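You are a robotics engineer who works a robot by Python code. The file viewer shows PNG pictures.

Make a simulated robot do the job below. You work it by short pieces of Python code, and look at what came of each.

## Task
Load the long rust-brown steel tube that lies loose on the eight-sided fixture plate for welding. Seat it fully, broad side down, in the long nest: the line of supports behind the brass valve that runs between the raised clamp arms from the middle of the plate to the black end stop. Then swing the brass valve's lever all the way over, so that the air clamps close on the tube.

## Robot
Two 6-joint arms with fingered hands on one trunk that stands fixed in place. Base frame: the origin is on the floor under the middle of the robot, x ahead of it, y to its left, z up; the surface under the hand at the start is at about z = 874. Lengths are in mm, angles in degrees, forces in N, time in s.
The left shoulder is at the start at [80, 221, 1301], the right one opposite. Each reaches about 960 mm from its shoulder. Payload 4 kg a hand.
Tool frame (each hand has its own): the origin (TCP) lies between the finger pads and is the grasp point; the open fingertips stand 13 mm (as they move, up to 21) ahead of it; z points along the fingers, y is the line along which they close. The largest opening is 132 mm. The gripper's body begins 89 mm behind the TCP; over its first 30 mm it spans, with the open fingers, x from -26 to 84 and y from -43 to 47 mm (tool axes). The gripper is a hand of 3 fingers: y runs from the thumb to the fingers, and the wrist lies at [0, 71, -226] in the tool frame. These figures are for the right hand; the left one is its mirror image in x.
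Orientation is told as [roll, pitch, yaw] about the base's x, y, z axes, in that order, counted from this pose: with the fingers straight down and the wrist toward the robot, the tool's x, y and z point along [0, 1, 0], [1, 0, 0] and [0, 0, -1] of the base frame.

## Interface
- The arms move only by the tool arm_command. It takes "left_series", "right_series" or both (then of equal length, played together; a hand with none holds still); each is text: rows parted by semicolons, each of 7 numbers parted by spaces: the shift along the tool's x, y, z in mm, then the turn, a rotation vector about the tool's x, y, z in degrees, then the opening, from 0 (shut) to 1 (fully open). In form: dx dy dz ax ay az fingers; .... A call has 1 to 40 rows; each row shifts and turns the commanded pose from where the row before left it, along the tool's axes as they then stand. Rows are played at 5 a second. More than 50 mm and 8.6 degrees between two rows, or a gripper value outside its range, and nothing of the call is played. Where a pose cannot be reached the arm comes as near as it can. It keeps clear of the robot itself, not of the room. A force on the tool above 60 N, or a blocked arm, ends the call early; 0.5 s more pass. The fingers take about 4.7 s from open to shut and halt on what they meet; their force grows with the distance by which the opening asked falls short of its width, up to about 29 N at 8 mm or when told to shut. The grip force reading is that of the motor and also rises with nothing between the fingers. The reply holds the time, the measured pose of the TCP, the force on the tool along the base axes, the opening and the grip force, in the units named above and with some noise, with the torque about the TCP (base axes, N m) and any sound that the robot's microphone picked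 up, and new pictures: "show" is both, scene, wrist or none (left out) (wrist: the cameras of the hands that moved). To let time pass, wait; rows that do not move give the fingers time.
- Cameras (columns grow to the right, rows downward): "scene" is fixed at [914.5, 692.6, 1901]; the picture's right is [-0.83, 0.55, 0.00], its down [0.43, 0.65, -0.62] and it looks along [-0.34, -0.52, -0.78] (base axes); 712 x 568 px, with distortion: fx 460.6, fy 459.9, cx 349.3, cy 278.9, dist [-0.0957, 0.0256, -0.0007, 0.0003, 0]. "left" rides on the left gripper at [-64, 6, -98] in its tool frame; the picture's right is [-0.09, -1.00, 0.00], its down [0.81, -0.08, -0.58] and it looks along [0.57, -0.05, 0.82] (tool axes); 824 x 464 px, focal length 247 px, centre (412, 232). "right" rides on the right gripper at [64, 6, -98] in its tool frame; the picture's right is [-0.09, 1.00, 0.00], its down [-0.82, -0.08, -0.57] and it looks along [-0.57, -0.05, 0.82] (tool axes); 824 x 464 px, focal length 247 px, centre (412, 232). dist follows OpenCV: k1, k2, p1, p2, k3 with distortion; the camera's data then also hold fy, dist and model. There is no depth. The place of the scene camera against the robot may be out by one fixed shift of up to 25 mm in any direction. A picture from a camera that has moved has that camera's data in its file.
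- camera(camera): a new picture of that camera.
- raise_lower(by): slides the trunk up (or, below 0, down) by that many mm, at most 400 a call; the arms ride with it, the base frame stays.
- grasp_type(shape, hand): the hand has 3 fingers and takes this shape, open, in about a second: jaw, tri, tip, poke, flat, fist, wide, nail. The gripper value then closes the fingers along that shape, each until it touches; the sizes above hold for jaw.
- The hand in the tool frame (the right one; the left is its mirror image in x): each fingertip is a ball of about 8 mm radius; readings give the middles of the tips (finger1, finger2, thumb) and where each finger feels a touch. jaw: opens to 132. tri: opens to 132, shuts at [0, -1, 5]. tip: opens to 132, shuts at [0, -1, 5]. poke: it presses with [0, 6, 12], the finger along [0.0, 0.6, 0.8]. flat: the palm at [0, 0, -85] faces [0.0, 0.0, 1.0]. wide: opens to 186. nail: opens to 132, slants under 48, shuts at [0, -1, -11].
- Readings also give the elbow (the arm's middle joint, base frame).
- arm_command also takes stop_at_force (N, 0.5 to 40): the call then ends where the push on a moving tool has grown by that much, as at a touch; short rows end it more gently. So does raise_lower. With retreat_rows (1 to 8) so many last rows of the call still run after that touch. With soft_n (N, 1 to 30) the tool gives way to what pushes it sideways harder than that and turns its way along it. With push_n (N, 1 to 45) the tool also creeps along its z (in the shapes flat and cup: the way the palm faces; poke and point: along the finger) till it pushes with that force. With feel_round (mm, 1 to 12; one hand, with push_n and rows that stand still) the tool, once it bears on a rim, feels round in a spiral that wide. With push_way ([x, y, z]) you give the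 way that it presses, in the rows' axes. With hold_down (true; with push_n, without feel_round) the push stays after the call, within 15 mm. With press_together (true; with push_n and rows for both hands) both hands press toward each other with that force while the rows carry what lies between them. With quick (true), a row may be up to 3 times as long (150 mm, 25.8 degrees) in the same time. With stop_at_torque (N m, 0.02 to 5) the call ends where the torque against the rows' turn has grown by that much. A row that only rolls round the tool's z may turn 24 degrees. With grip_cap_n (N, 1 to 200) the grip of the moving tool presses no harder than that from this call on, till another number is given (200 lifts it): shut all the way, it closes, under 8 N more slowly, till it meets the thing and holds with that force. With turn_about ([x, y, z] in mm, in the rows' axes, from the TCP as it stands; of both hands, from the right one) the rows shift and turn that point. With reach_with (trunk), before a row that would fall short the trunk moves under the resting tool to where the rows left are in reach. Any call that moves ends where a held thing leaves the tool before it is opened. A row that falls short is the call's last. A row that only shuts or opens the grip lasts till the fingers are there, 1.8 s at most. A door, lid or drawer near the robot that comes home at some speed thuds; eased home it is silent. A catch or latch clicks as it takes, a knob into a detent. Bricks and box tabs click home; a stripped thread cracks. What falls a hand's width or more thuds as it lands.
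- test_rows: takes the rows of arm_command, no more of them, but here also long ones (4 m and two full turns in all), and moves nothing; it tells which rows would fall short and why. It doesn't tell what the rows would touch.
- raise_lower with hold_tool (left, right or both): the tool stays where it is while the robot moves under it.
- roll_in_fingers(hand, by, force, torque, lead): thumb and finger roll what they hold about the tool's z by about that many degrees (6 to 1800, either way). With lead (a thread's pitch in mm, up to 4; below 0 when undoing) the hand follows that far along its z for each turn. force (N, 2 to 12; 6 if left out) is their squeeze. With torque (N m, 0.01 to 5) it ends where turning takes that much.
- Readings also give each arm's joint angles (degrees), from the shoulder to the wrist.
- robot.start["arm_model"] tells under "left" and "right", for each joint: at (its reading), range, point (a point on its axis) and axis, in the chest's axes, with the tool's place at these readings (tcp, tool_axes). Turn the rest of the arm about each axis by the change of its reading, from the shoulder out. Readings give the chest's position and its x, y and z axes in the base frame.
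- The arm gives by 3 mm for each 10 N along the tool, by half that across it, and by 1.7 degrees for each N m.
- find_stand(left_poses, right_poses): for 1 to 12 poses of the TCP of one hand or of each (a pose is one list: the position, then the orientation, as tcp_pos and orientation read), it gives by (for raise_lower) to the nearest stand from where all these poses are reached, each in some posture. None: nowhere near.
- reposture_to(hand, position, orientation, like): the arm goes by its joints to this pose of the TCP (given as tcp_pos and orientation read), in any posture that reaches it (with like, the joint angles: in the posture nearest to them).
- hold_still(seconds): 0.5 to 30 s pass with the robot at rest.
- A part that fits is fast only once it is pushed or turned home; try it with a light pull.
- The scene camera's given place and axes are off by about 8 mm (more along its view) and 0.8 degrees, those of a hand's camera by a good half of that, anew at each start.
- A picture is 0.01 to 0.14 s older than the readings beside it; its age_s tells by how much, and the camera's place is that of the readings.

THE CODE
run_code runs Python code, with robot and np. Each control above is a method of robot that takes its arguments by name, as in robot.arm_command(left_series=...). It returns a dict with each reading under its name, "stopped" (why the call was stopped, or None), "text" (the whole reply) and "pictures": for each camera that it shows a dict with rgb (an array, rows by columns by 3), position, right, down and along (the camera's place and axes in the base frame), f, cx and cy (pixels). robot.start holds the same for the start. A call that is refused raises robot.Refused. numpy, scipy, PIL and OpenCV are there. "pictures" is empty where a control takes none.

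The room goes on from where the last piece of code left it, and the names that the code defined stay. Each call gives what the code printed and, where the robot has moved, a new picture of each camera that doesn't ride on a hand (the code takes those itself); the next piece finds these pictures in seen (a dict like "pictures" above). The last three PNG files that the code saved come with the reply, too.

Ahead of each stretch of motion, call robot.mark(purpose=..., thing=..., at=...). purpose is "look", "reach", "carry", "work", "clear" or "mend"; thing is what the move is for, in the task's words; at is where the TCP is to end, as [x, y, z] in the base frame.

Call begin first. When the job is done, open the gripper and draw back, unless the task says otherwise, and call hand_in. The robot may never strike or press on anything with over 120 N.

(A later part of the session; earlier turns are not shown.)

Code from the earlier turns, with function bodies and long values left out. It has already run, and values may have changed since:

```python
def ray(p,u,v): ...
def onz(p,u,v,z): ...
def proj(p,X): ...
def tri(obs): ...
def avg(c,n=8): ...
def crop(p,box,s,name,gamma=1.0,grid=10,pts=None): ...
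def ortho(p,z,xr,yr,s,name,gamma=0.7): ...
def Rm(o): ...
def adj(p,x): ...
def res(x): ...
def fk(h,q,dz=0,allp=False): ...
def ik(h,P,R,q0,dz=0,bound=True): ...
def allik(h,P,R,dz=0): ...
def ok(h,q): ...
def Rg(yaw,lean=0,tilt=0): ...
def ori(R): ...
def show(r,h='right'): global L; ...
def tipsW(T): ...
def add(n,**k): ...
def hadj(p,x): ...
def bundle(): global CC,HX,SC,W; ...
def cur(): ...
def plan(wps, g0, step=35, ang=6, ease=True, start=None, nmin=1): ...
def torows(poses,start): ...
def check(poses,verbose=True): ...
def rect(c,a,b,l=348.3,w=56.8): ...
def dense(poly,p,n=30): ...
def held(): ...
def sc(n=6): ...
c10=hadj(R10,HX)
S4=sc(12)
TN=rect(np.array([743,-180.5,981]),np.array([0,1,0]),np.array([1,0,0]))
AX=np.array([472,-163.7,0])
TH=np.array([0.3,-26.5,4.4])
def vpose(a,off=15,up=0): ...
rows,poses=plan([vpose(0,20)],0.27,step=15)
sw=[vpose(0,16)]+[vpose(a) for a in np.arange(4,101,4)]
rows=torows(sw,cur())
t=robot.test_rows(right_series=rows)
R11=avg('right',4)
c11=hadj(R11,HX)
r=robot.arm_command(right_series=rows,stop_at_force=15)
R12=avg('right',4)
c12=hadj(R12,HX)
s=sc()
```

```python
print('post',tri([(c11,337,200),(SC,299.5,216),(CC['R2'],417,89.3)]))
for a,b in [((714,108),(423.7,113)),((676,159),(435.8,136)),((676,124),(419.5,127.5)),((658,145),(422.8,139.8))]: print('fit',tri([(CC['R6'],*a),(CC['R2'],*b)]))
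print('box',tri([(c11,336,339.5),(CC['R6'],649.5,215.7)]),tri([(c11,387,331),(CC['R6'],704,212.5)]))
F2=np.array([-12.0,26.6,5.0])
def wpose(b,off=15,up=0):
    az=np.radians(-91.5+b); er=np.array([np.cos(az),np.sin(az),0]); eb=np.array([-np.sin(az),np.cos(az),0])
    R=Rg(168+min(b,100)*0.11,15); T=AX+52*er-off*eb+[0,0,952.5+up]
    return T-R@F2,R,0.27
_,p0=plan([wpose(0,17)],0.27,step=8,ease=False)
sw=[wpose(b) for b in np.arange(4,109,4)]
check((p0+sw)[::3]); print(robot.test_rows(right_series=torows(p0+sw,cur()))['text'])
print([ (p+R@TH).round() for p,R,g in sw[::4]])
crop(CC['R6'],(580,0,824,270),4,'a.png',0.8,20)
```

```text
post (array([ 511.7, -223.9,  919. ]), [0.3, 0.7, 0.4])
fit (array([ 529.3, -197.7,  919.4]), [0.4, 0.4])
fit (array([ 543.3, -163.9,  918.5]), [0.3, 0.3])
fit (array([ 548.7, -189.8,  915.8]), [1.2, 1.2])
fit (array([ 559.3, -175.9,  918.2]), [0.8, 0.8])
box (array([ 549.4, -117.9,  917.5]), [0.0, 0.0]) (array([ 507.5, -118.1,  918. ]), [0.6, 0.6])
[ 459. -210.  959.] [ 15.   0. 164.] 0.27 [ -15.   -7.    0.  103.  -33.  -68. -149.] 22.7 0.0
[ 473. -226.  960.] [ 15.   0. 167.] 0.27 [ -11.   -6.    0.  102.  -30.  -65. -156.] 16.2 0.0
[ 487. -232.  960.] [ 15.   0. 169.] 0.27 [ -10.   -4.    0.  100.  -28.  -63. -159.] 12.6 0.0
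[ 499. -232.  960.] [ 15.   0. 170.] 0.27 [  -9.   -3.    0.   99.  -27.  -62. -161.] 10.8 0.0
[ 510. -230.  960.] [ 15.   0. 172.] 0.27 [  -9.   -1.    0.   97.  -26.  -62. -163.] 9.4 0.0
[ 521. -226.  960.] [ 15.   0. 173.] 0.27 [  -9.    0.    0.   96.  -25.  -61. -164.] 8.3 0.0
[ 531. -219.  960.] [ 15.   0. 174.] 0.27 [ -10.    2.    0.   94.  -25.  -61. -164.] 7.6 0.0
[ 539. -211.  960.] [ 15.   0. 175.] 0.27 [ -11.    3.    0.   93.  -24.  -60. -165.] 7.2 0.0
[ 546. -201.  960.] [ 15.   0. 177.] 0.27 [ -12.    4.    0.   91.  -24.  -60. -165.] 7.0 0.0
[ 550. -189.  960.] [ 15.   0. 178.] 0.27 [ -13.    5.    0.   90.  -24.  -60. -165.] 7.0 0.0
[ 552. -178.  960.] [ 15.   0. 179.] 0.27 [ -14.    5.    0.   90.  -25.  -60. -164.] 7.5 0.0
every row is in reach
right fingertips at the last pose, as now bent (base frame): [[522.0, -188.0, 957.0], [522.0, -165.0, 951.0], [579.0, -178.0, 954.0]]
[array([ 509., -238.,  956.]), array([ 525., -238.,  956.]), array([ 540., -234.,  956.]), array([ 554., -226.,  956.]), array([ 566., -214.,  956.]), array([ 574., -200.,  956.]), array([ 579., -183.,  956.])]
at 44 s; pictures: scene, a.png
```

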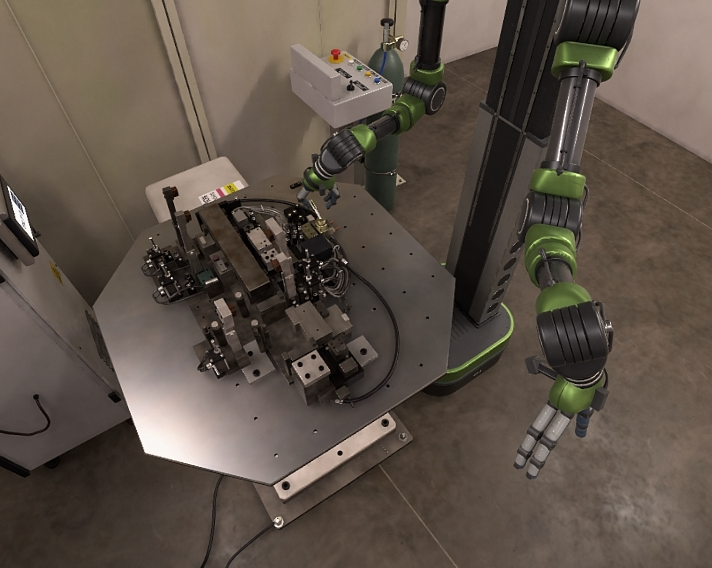

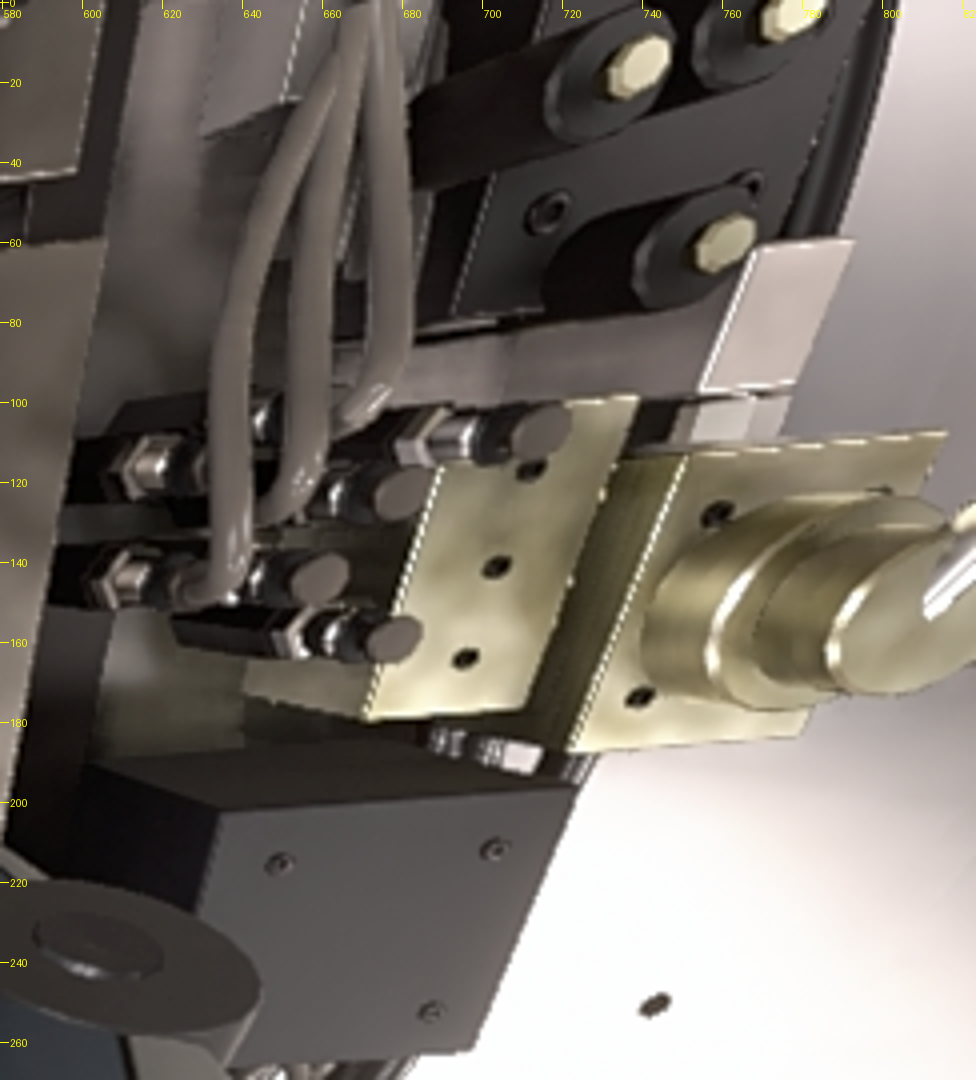

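```python
robot.mark(purpose='work',thing="brass valve's lever",at=wpose(90)[0].round().tolist())
_,p0=plan([wpose(0,18)],0.27,step=12,ease=False)
r=robot.arm_command(right_series=torows(p0,cur())); show(r); print(p0[-1][0])
if np.linalg.norm(r['right_ft_force'])<6:
    r=robot.arm_command(right_series=torows(sw,cur()),stop_at_force=15); show(r); print([l for l in r['text'].split('\n') if not l.startswith(('left','right'))])
R13=avg('right',4); c13=hadj(R13,HX); crop(c13,(0,0,824,464),2,'a.png',0.9,50)
s=sc(); crop(s,(140,150,400,390),5,'b.png',0.65,pts=dense(TN,s))
```

```text
t 45.1 stopped None
  right_tcp_pos [471.2, -234.6, 959.0]
  right_orientation [15.1, -0.2, 167.6]
  right_ft_force [-0.7, 1.0, -0.8]
  right_moment [0.0, 0.02, 0.0]
  right_finger_gap 30.3
  right_grasp_force 0.0
  right_shape jaw
  right_fingertips [[12.2, 25.2, 5.2], [-12.0, 26.6, 5.0], [0.3, -13.9, 1.0]]
  right_joint angles [-10.2, -6.6, 0.0, 102.8, -28.5, -64.3, -157.8]
  right_elbow [73.2, -220.3, 1180.4]
  right joints allow a turn about the tool's z of [90.0, -10.0]
  chest position [2.2, 0.7, 1556.6]
[ 476.52 -230.81  960.44]
t 50.8 stopped stopped in row 25 (right hand): the force on the tool changed by as much as was asked; the commanded pose now lies on the row's line, as far along as the tool got
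  right_tcp_pos [547.7, -197.0, 959.8]
  right_orientation [15.7, -0.3, 178.8]
  right_ft_force [-2.9, -9.3, 1.0]
  right_moment [-0.01, 0.03, 0.26]
  right_finger_gap 34.8
  right_grasp_force 0.0
  right_shape jaw
  right_fingertips [[12.2, 25.2, 5.2], [-11.7, 27.1, 5.0], [0.1, -26.7, 4.2]]
  right_touch [None, [-17.7, 26.1, 3.7], None]
  right_joint angles [-12.0, 3.7, 0.0, 91.7, -23.7, -59.7, -167.1]
  right_elbow [141.0, -205.7, 1183.6]
  right joints allow a turn about the tool's z of [110.0, 0.0]
  chest position [3.7, 0.7, 1555.7]
['time_s: 50.8', 'trunk travel left (down, up): [-808.0, 32.0]', 'chest position: [3.7, 0.7, 1555.7]', 'chest axes: [[1.0, 0.0005, -0.0021], [-0.0005, 1.0, -0.0011], [0.0021, 0.0011, 1.0]]', "stopped in row 25 (right hand): the force on the tool changed by as much as was asked; the commanded pose now lies on the row's line, as far along as the tool got"]
at 51 s; pictures: scene, a.png, b.png
```

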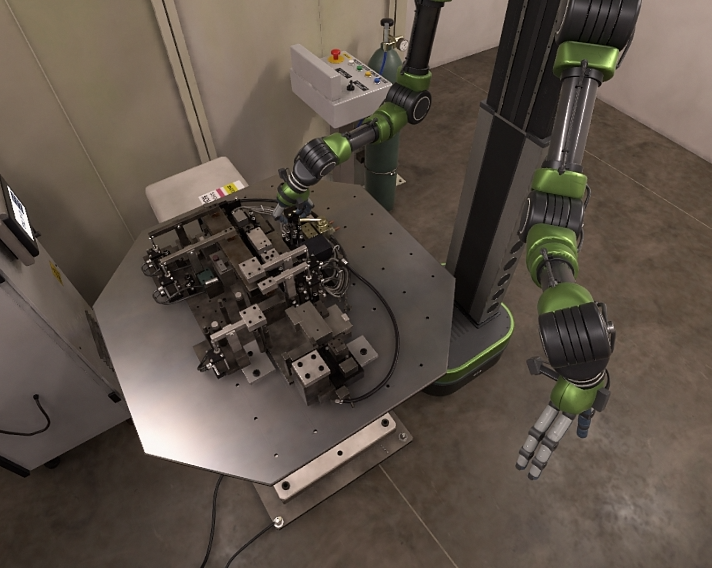

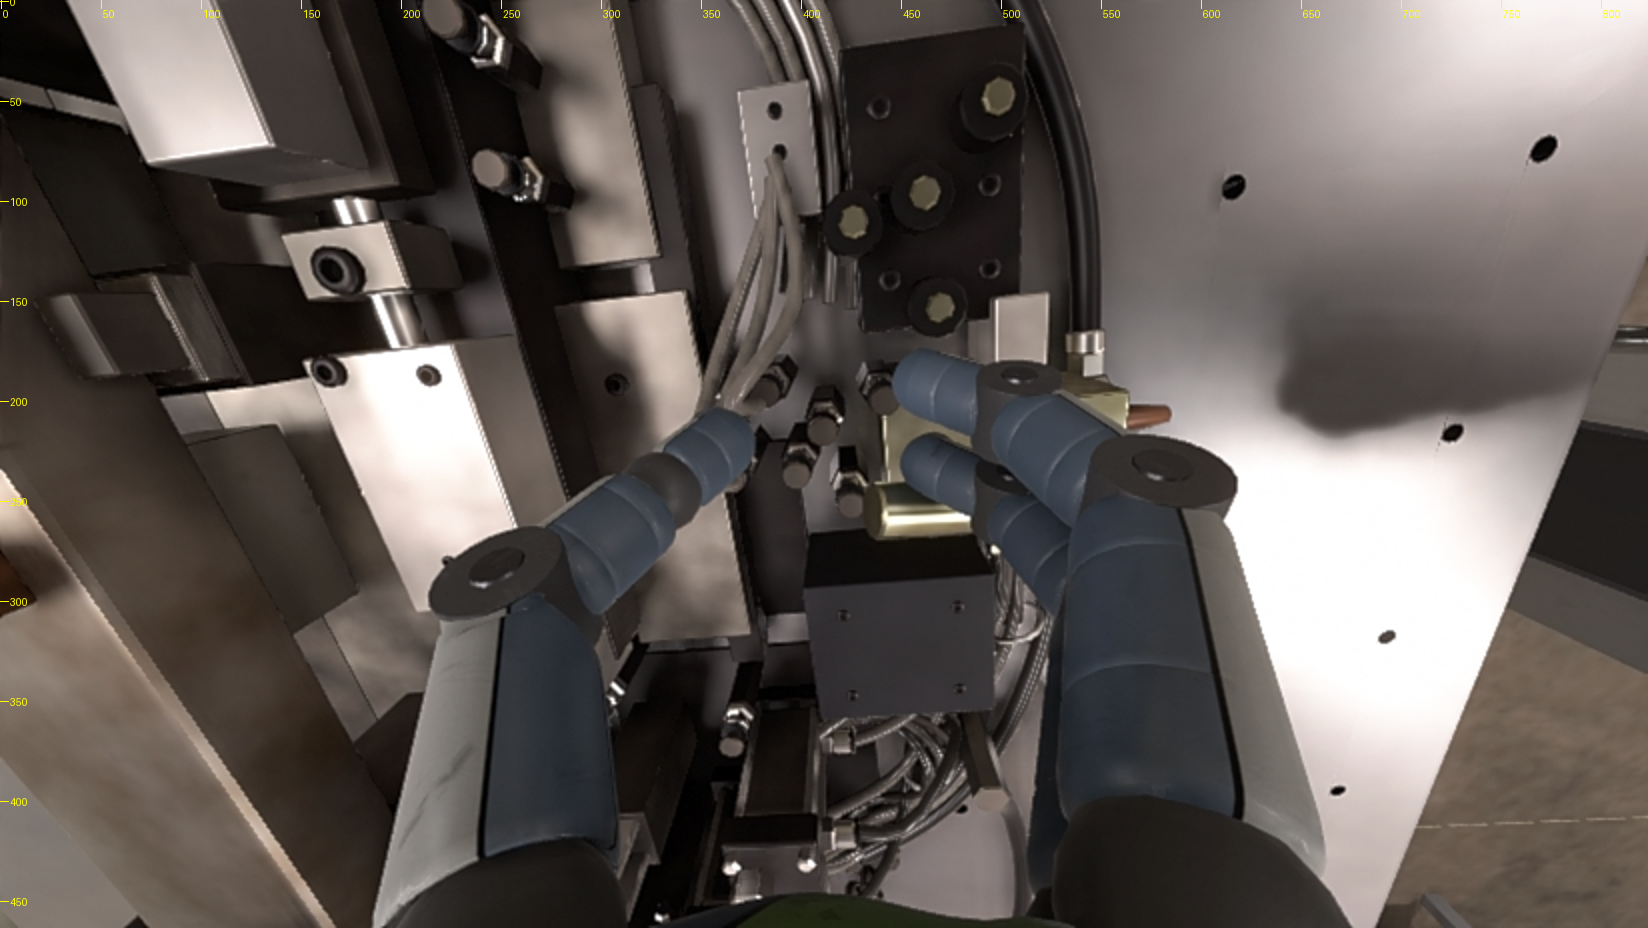

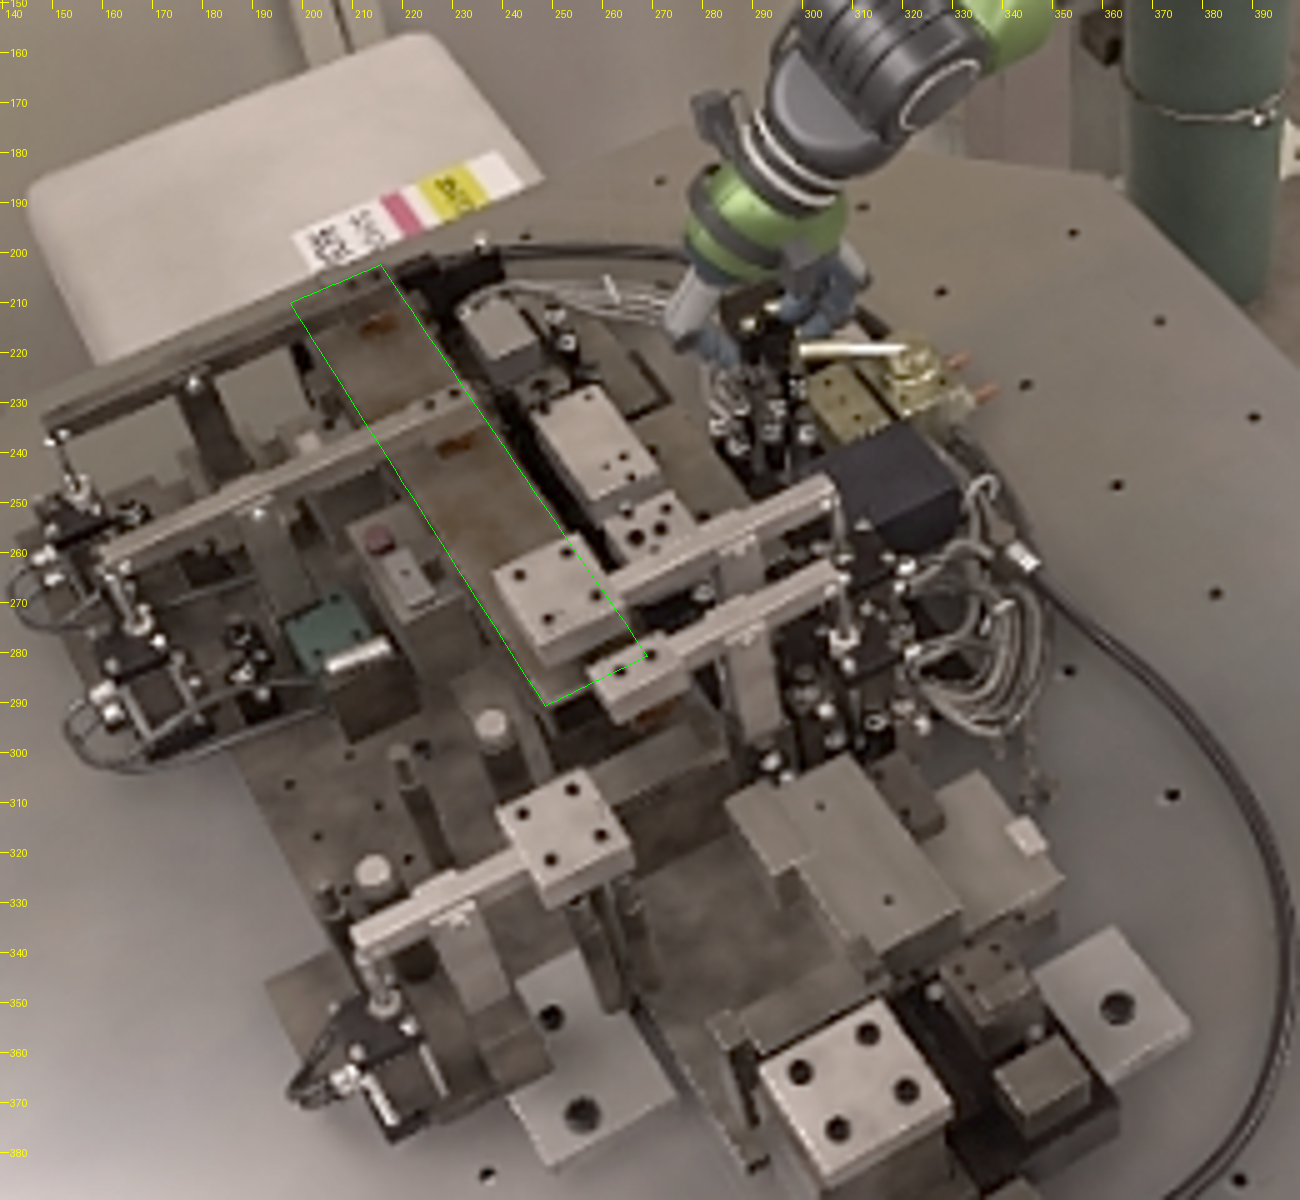

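```python
print('tip',tri([(c13,434,255),(SC,299.7,219.6)]))
p,R=cur()
wps=[(p+[0,-12,8],Rg(176,15),0.27),(p+[-10,-20,55],Rg(170,14),0.5),((450,-235,1110),Rg(158,10),1.0)]
rows,poses=plan(wps,0.27,step=20); print(check(poses,False))
rows+='; 0 0 0 0 0 0 1'*8
robot.mark(purpose='clear',thing="brass valve's lever",at=[450,-235,1110])
r=robot.arm_command(right_series=rows); show(r); print([l for l in r['text'].split('\n') if not l.startswith(('left','right'))])
R14=avg('right',6); c14=hadj(R14,HX); crop(c14,(0,0,824,464),2,'a.png',0.8,50,pts=dense(TN,c14)+[[np.array([536.5,-163.7,958.5])]])
s=sc(12); crop(s,(170,180,345,320),7,'b.png',0.6,pts=[[x] for x in TN]+[[np.array([536.5,-163.7,958.5])]])
```

```text
tip (array([ 535.7, -176.4,  955.6]), [1.4, 1.4])
5.6
t 55.0 stopped None
  right_tcp_pos [451.1, -233.1, 1109.6]
  right_orientation [9.3, 0.3, 157.7]
  right_ft_force [0.4, -0.3, 0.4]
  right_mean force [0.0, -0.25, 0.05]
  right_moment [0.0, -0.02, 0.02]
  right_finger_gap 132.0
  right_grasp_force 0.1
  right_shape jaw
  right_fingertips [[11.6, 74.3, 5.2], [-12.4, 73.4, 4.9], [-0.3, -75.0, 4.7]]
  right_joint angles [-8.3, -3.9, 0.0, 126.9, -25.7, -89.7, -160.4]
  right_elbow [95.3, -219.5, 1180.0]
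  right joints allow a turn about the tool's z of [50.0, -10.0]
  chest position [3.8, 0.6, 1555.8]
['time_s: 55.0', 'trunk travel left (down, up): [-808.0, 32.0]', 'chest position: [3.8, 0.6, 1555.8]', 'chest axes: [[1.0, 0.0, -0.0022], [0.0, 1.0, -0.0011], [0.0022, 0.0011, 1.0]]']
at 55 s; pictures: scene, a.png, b.png
```

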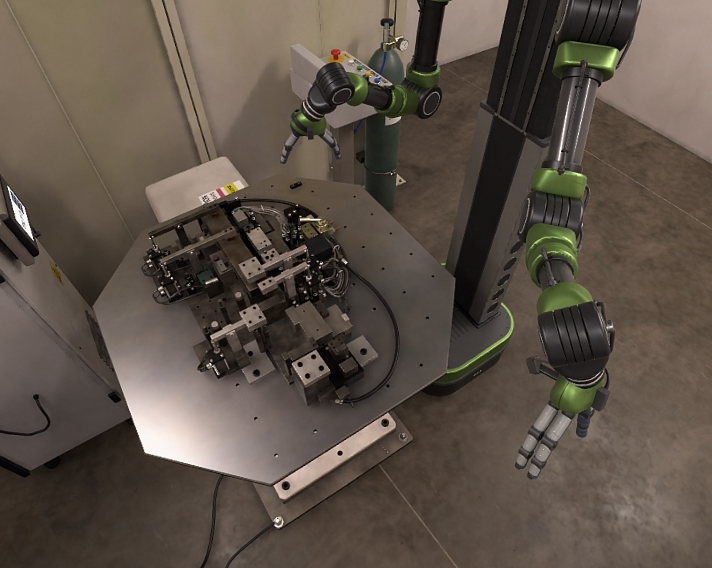

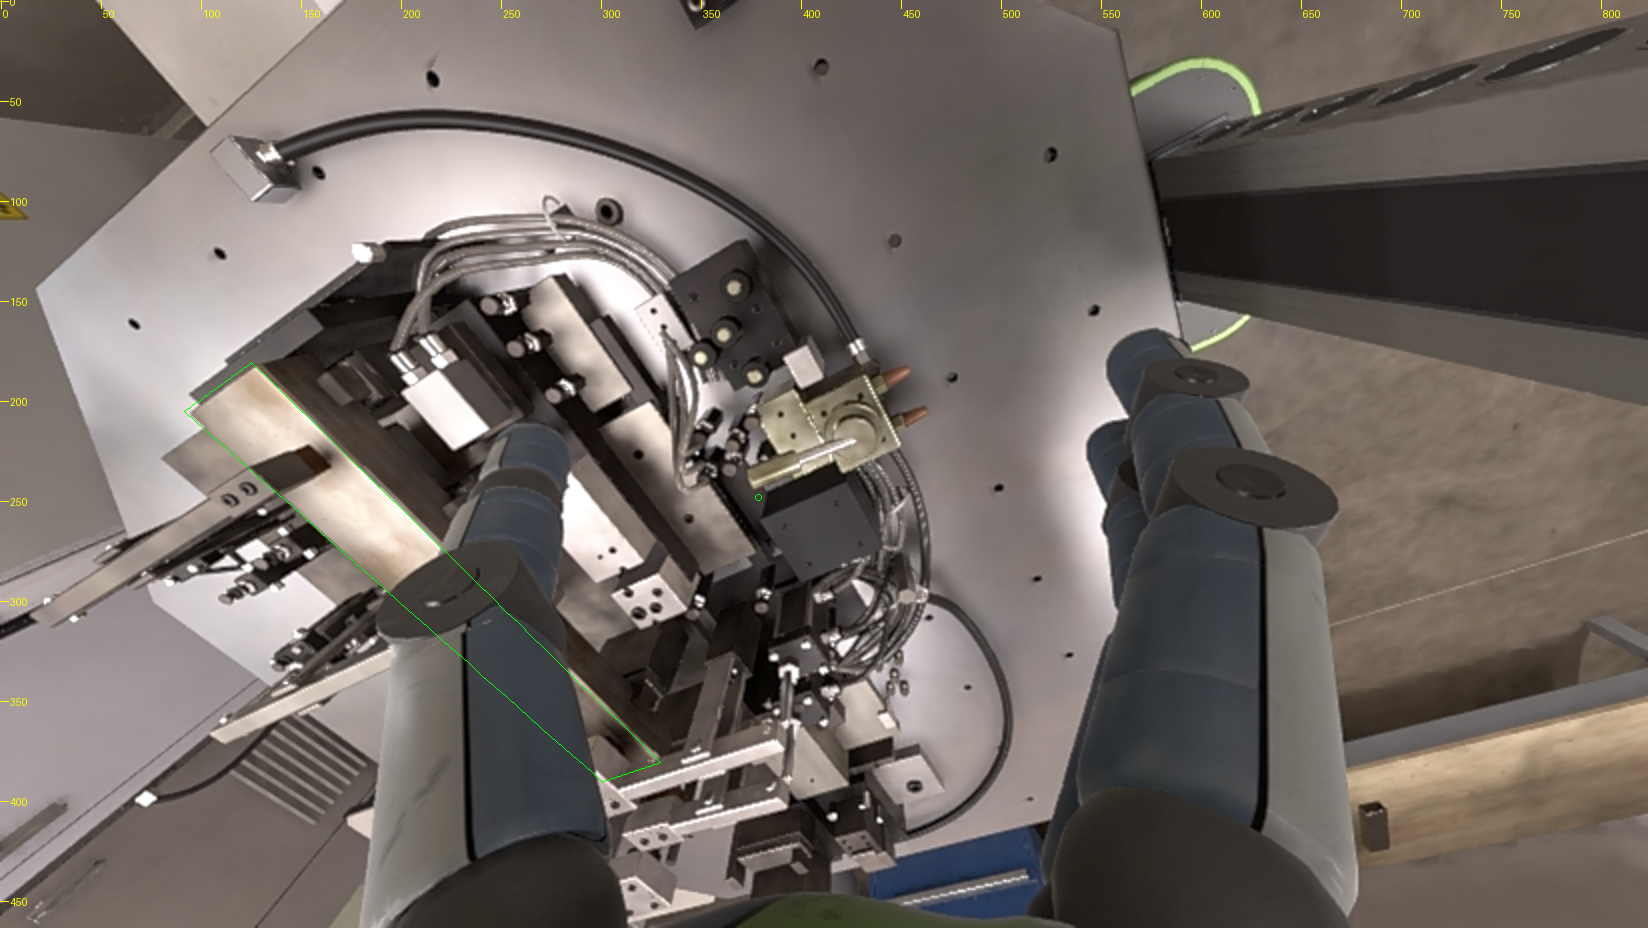

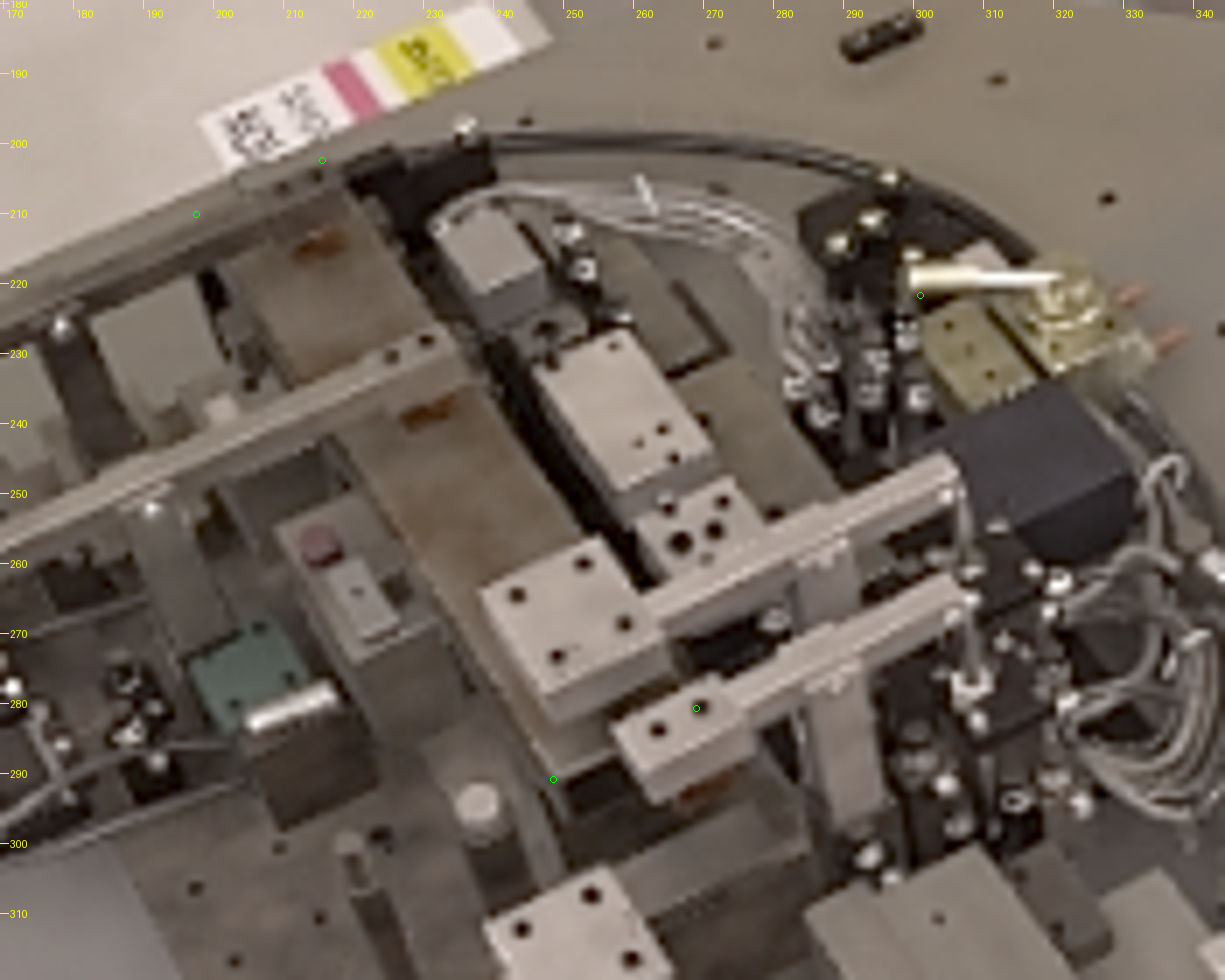

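```python
crop(c14,(365,180,470,260),11,'a.png',0.9,10)
crop(c14,(80,150,220,280),8,'b.png',0.7,10)
crop(c11,(370,165,470,315),7,'c.png',0.9,10)
for c,tip,hub in [(c10,(413.2,173.5),(429.3,252.5)),(c11,(394.7,187),(420,283.5)),(c12,(361,193),(411.5,282)),(c14,(374.8,238),(425.5,219.5))]:
    a=onz(c,*tip,958.3); b=onz(c,*hub,935.5); d=a-b; print(a,b,np.hypot(*d[:2]).round(1),np.degrees(np.arctan2(d[1],d[0])).round(1))
```

```text
[ 468.7  -229.28  958.3 ] [ 471.33 -163.99  935.5 ] 65.3 -92.3
[ 468.61 -229.41  958.3 ] [ 471.5  -165.18  935.5 ] 64.3 -92.6
[ 469.3  -229.41  958.3 ] [ 472.43 -164.88  935.5 ] 64.6 -92.8
[ 533.61 -177.96  958.3 ] [ 473.25 -163.2   935.5 ] 62.1 -13.7
at 55 s; pictures: a.png, b.png, c.png
```

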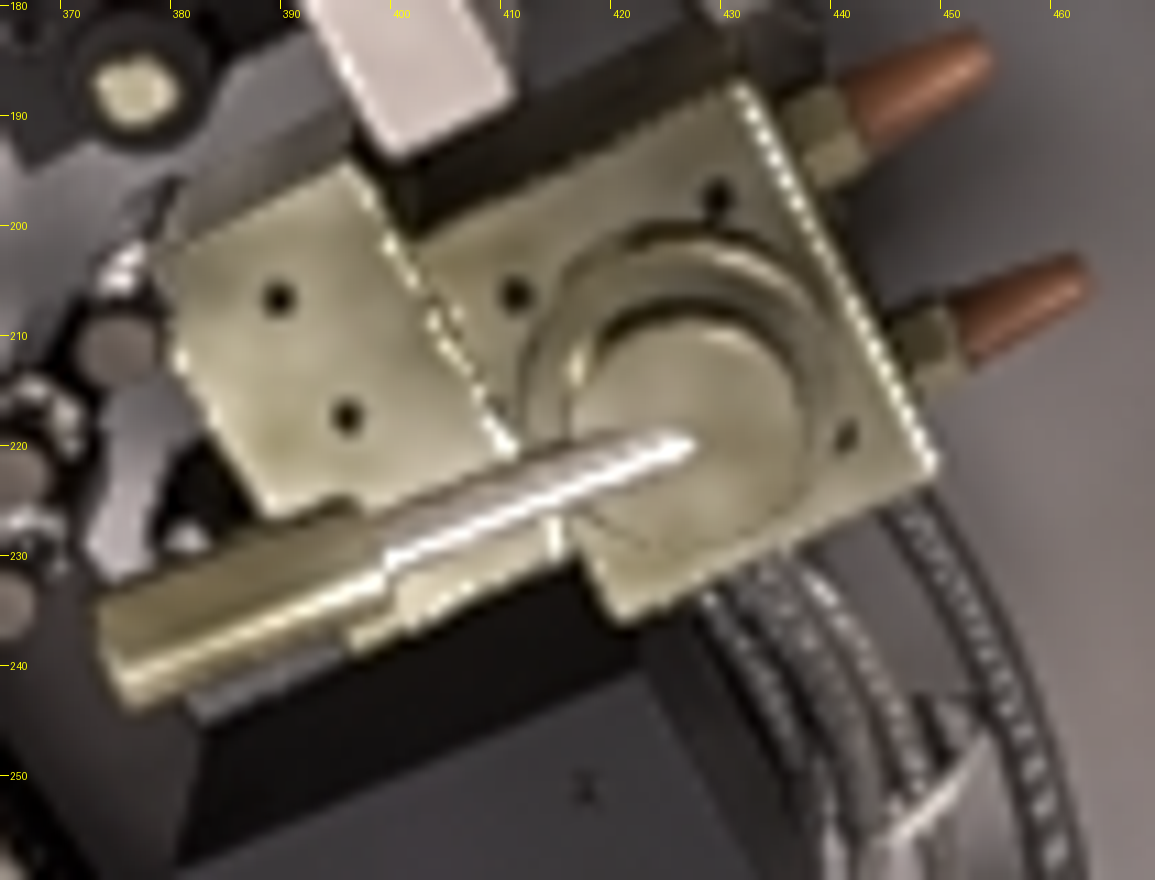

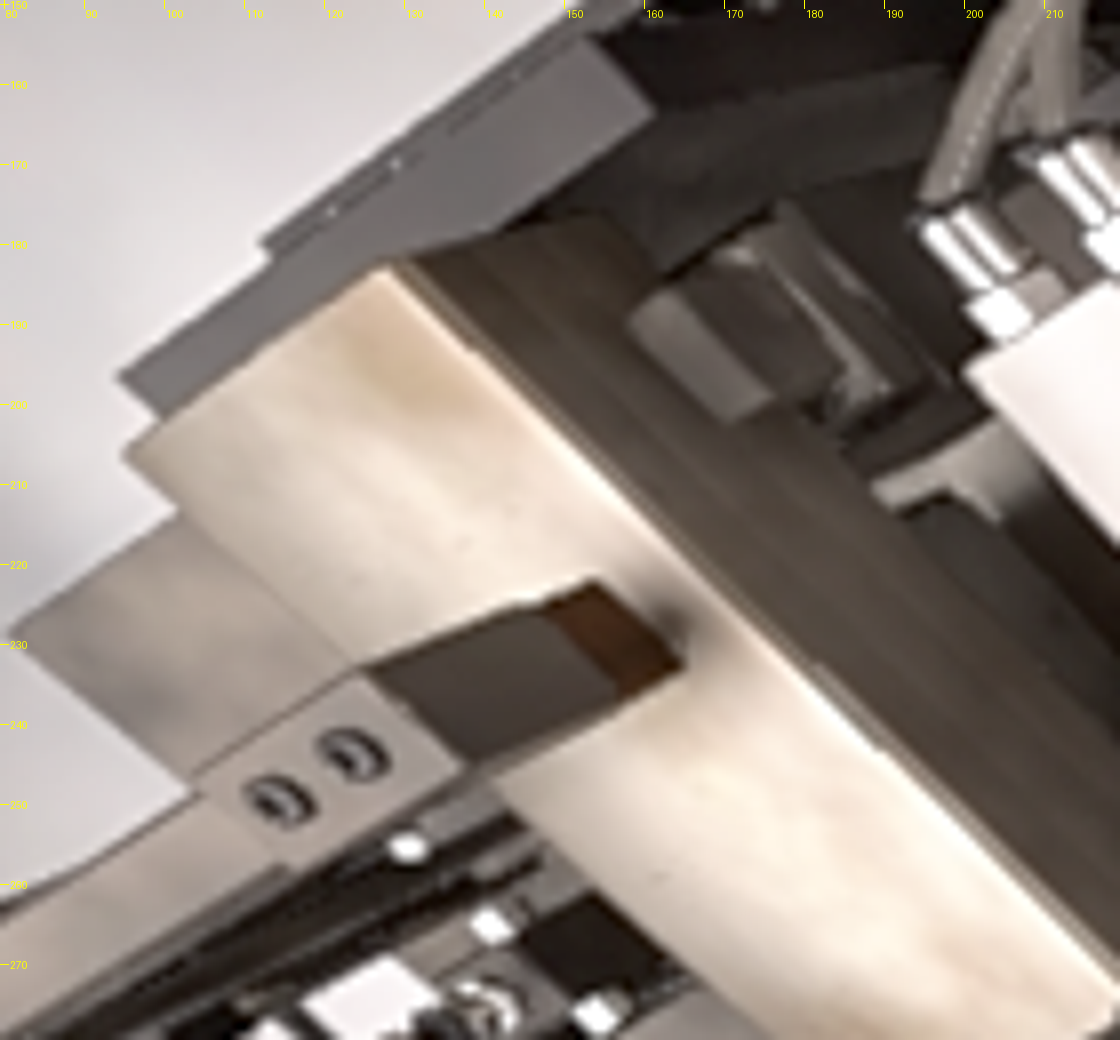

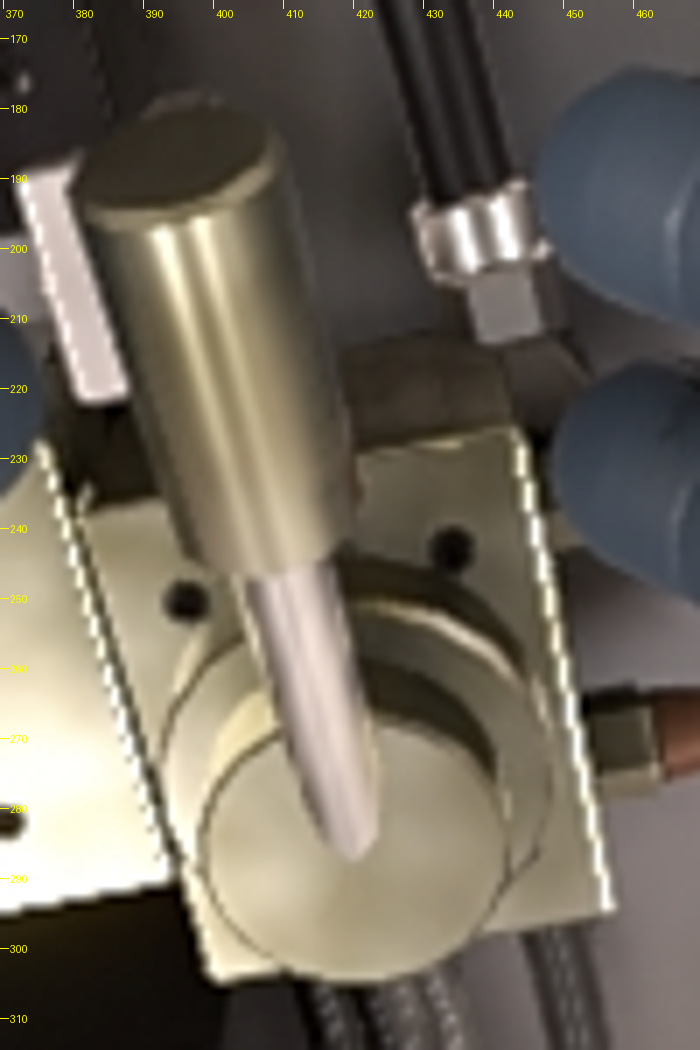

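Request:
hand_in()

```text
Handed in.
```

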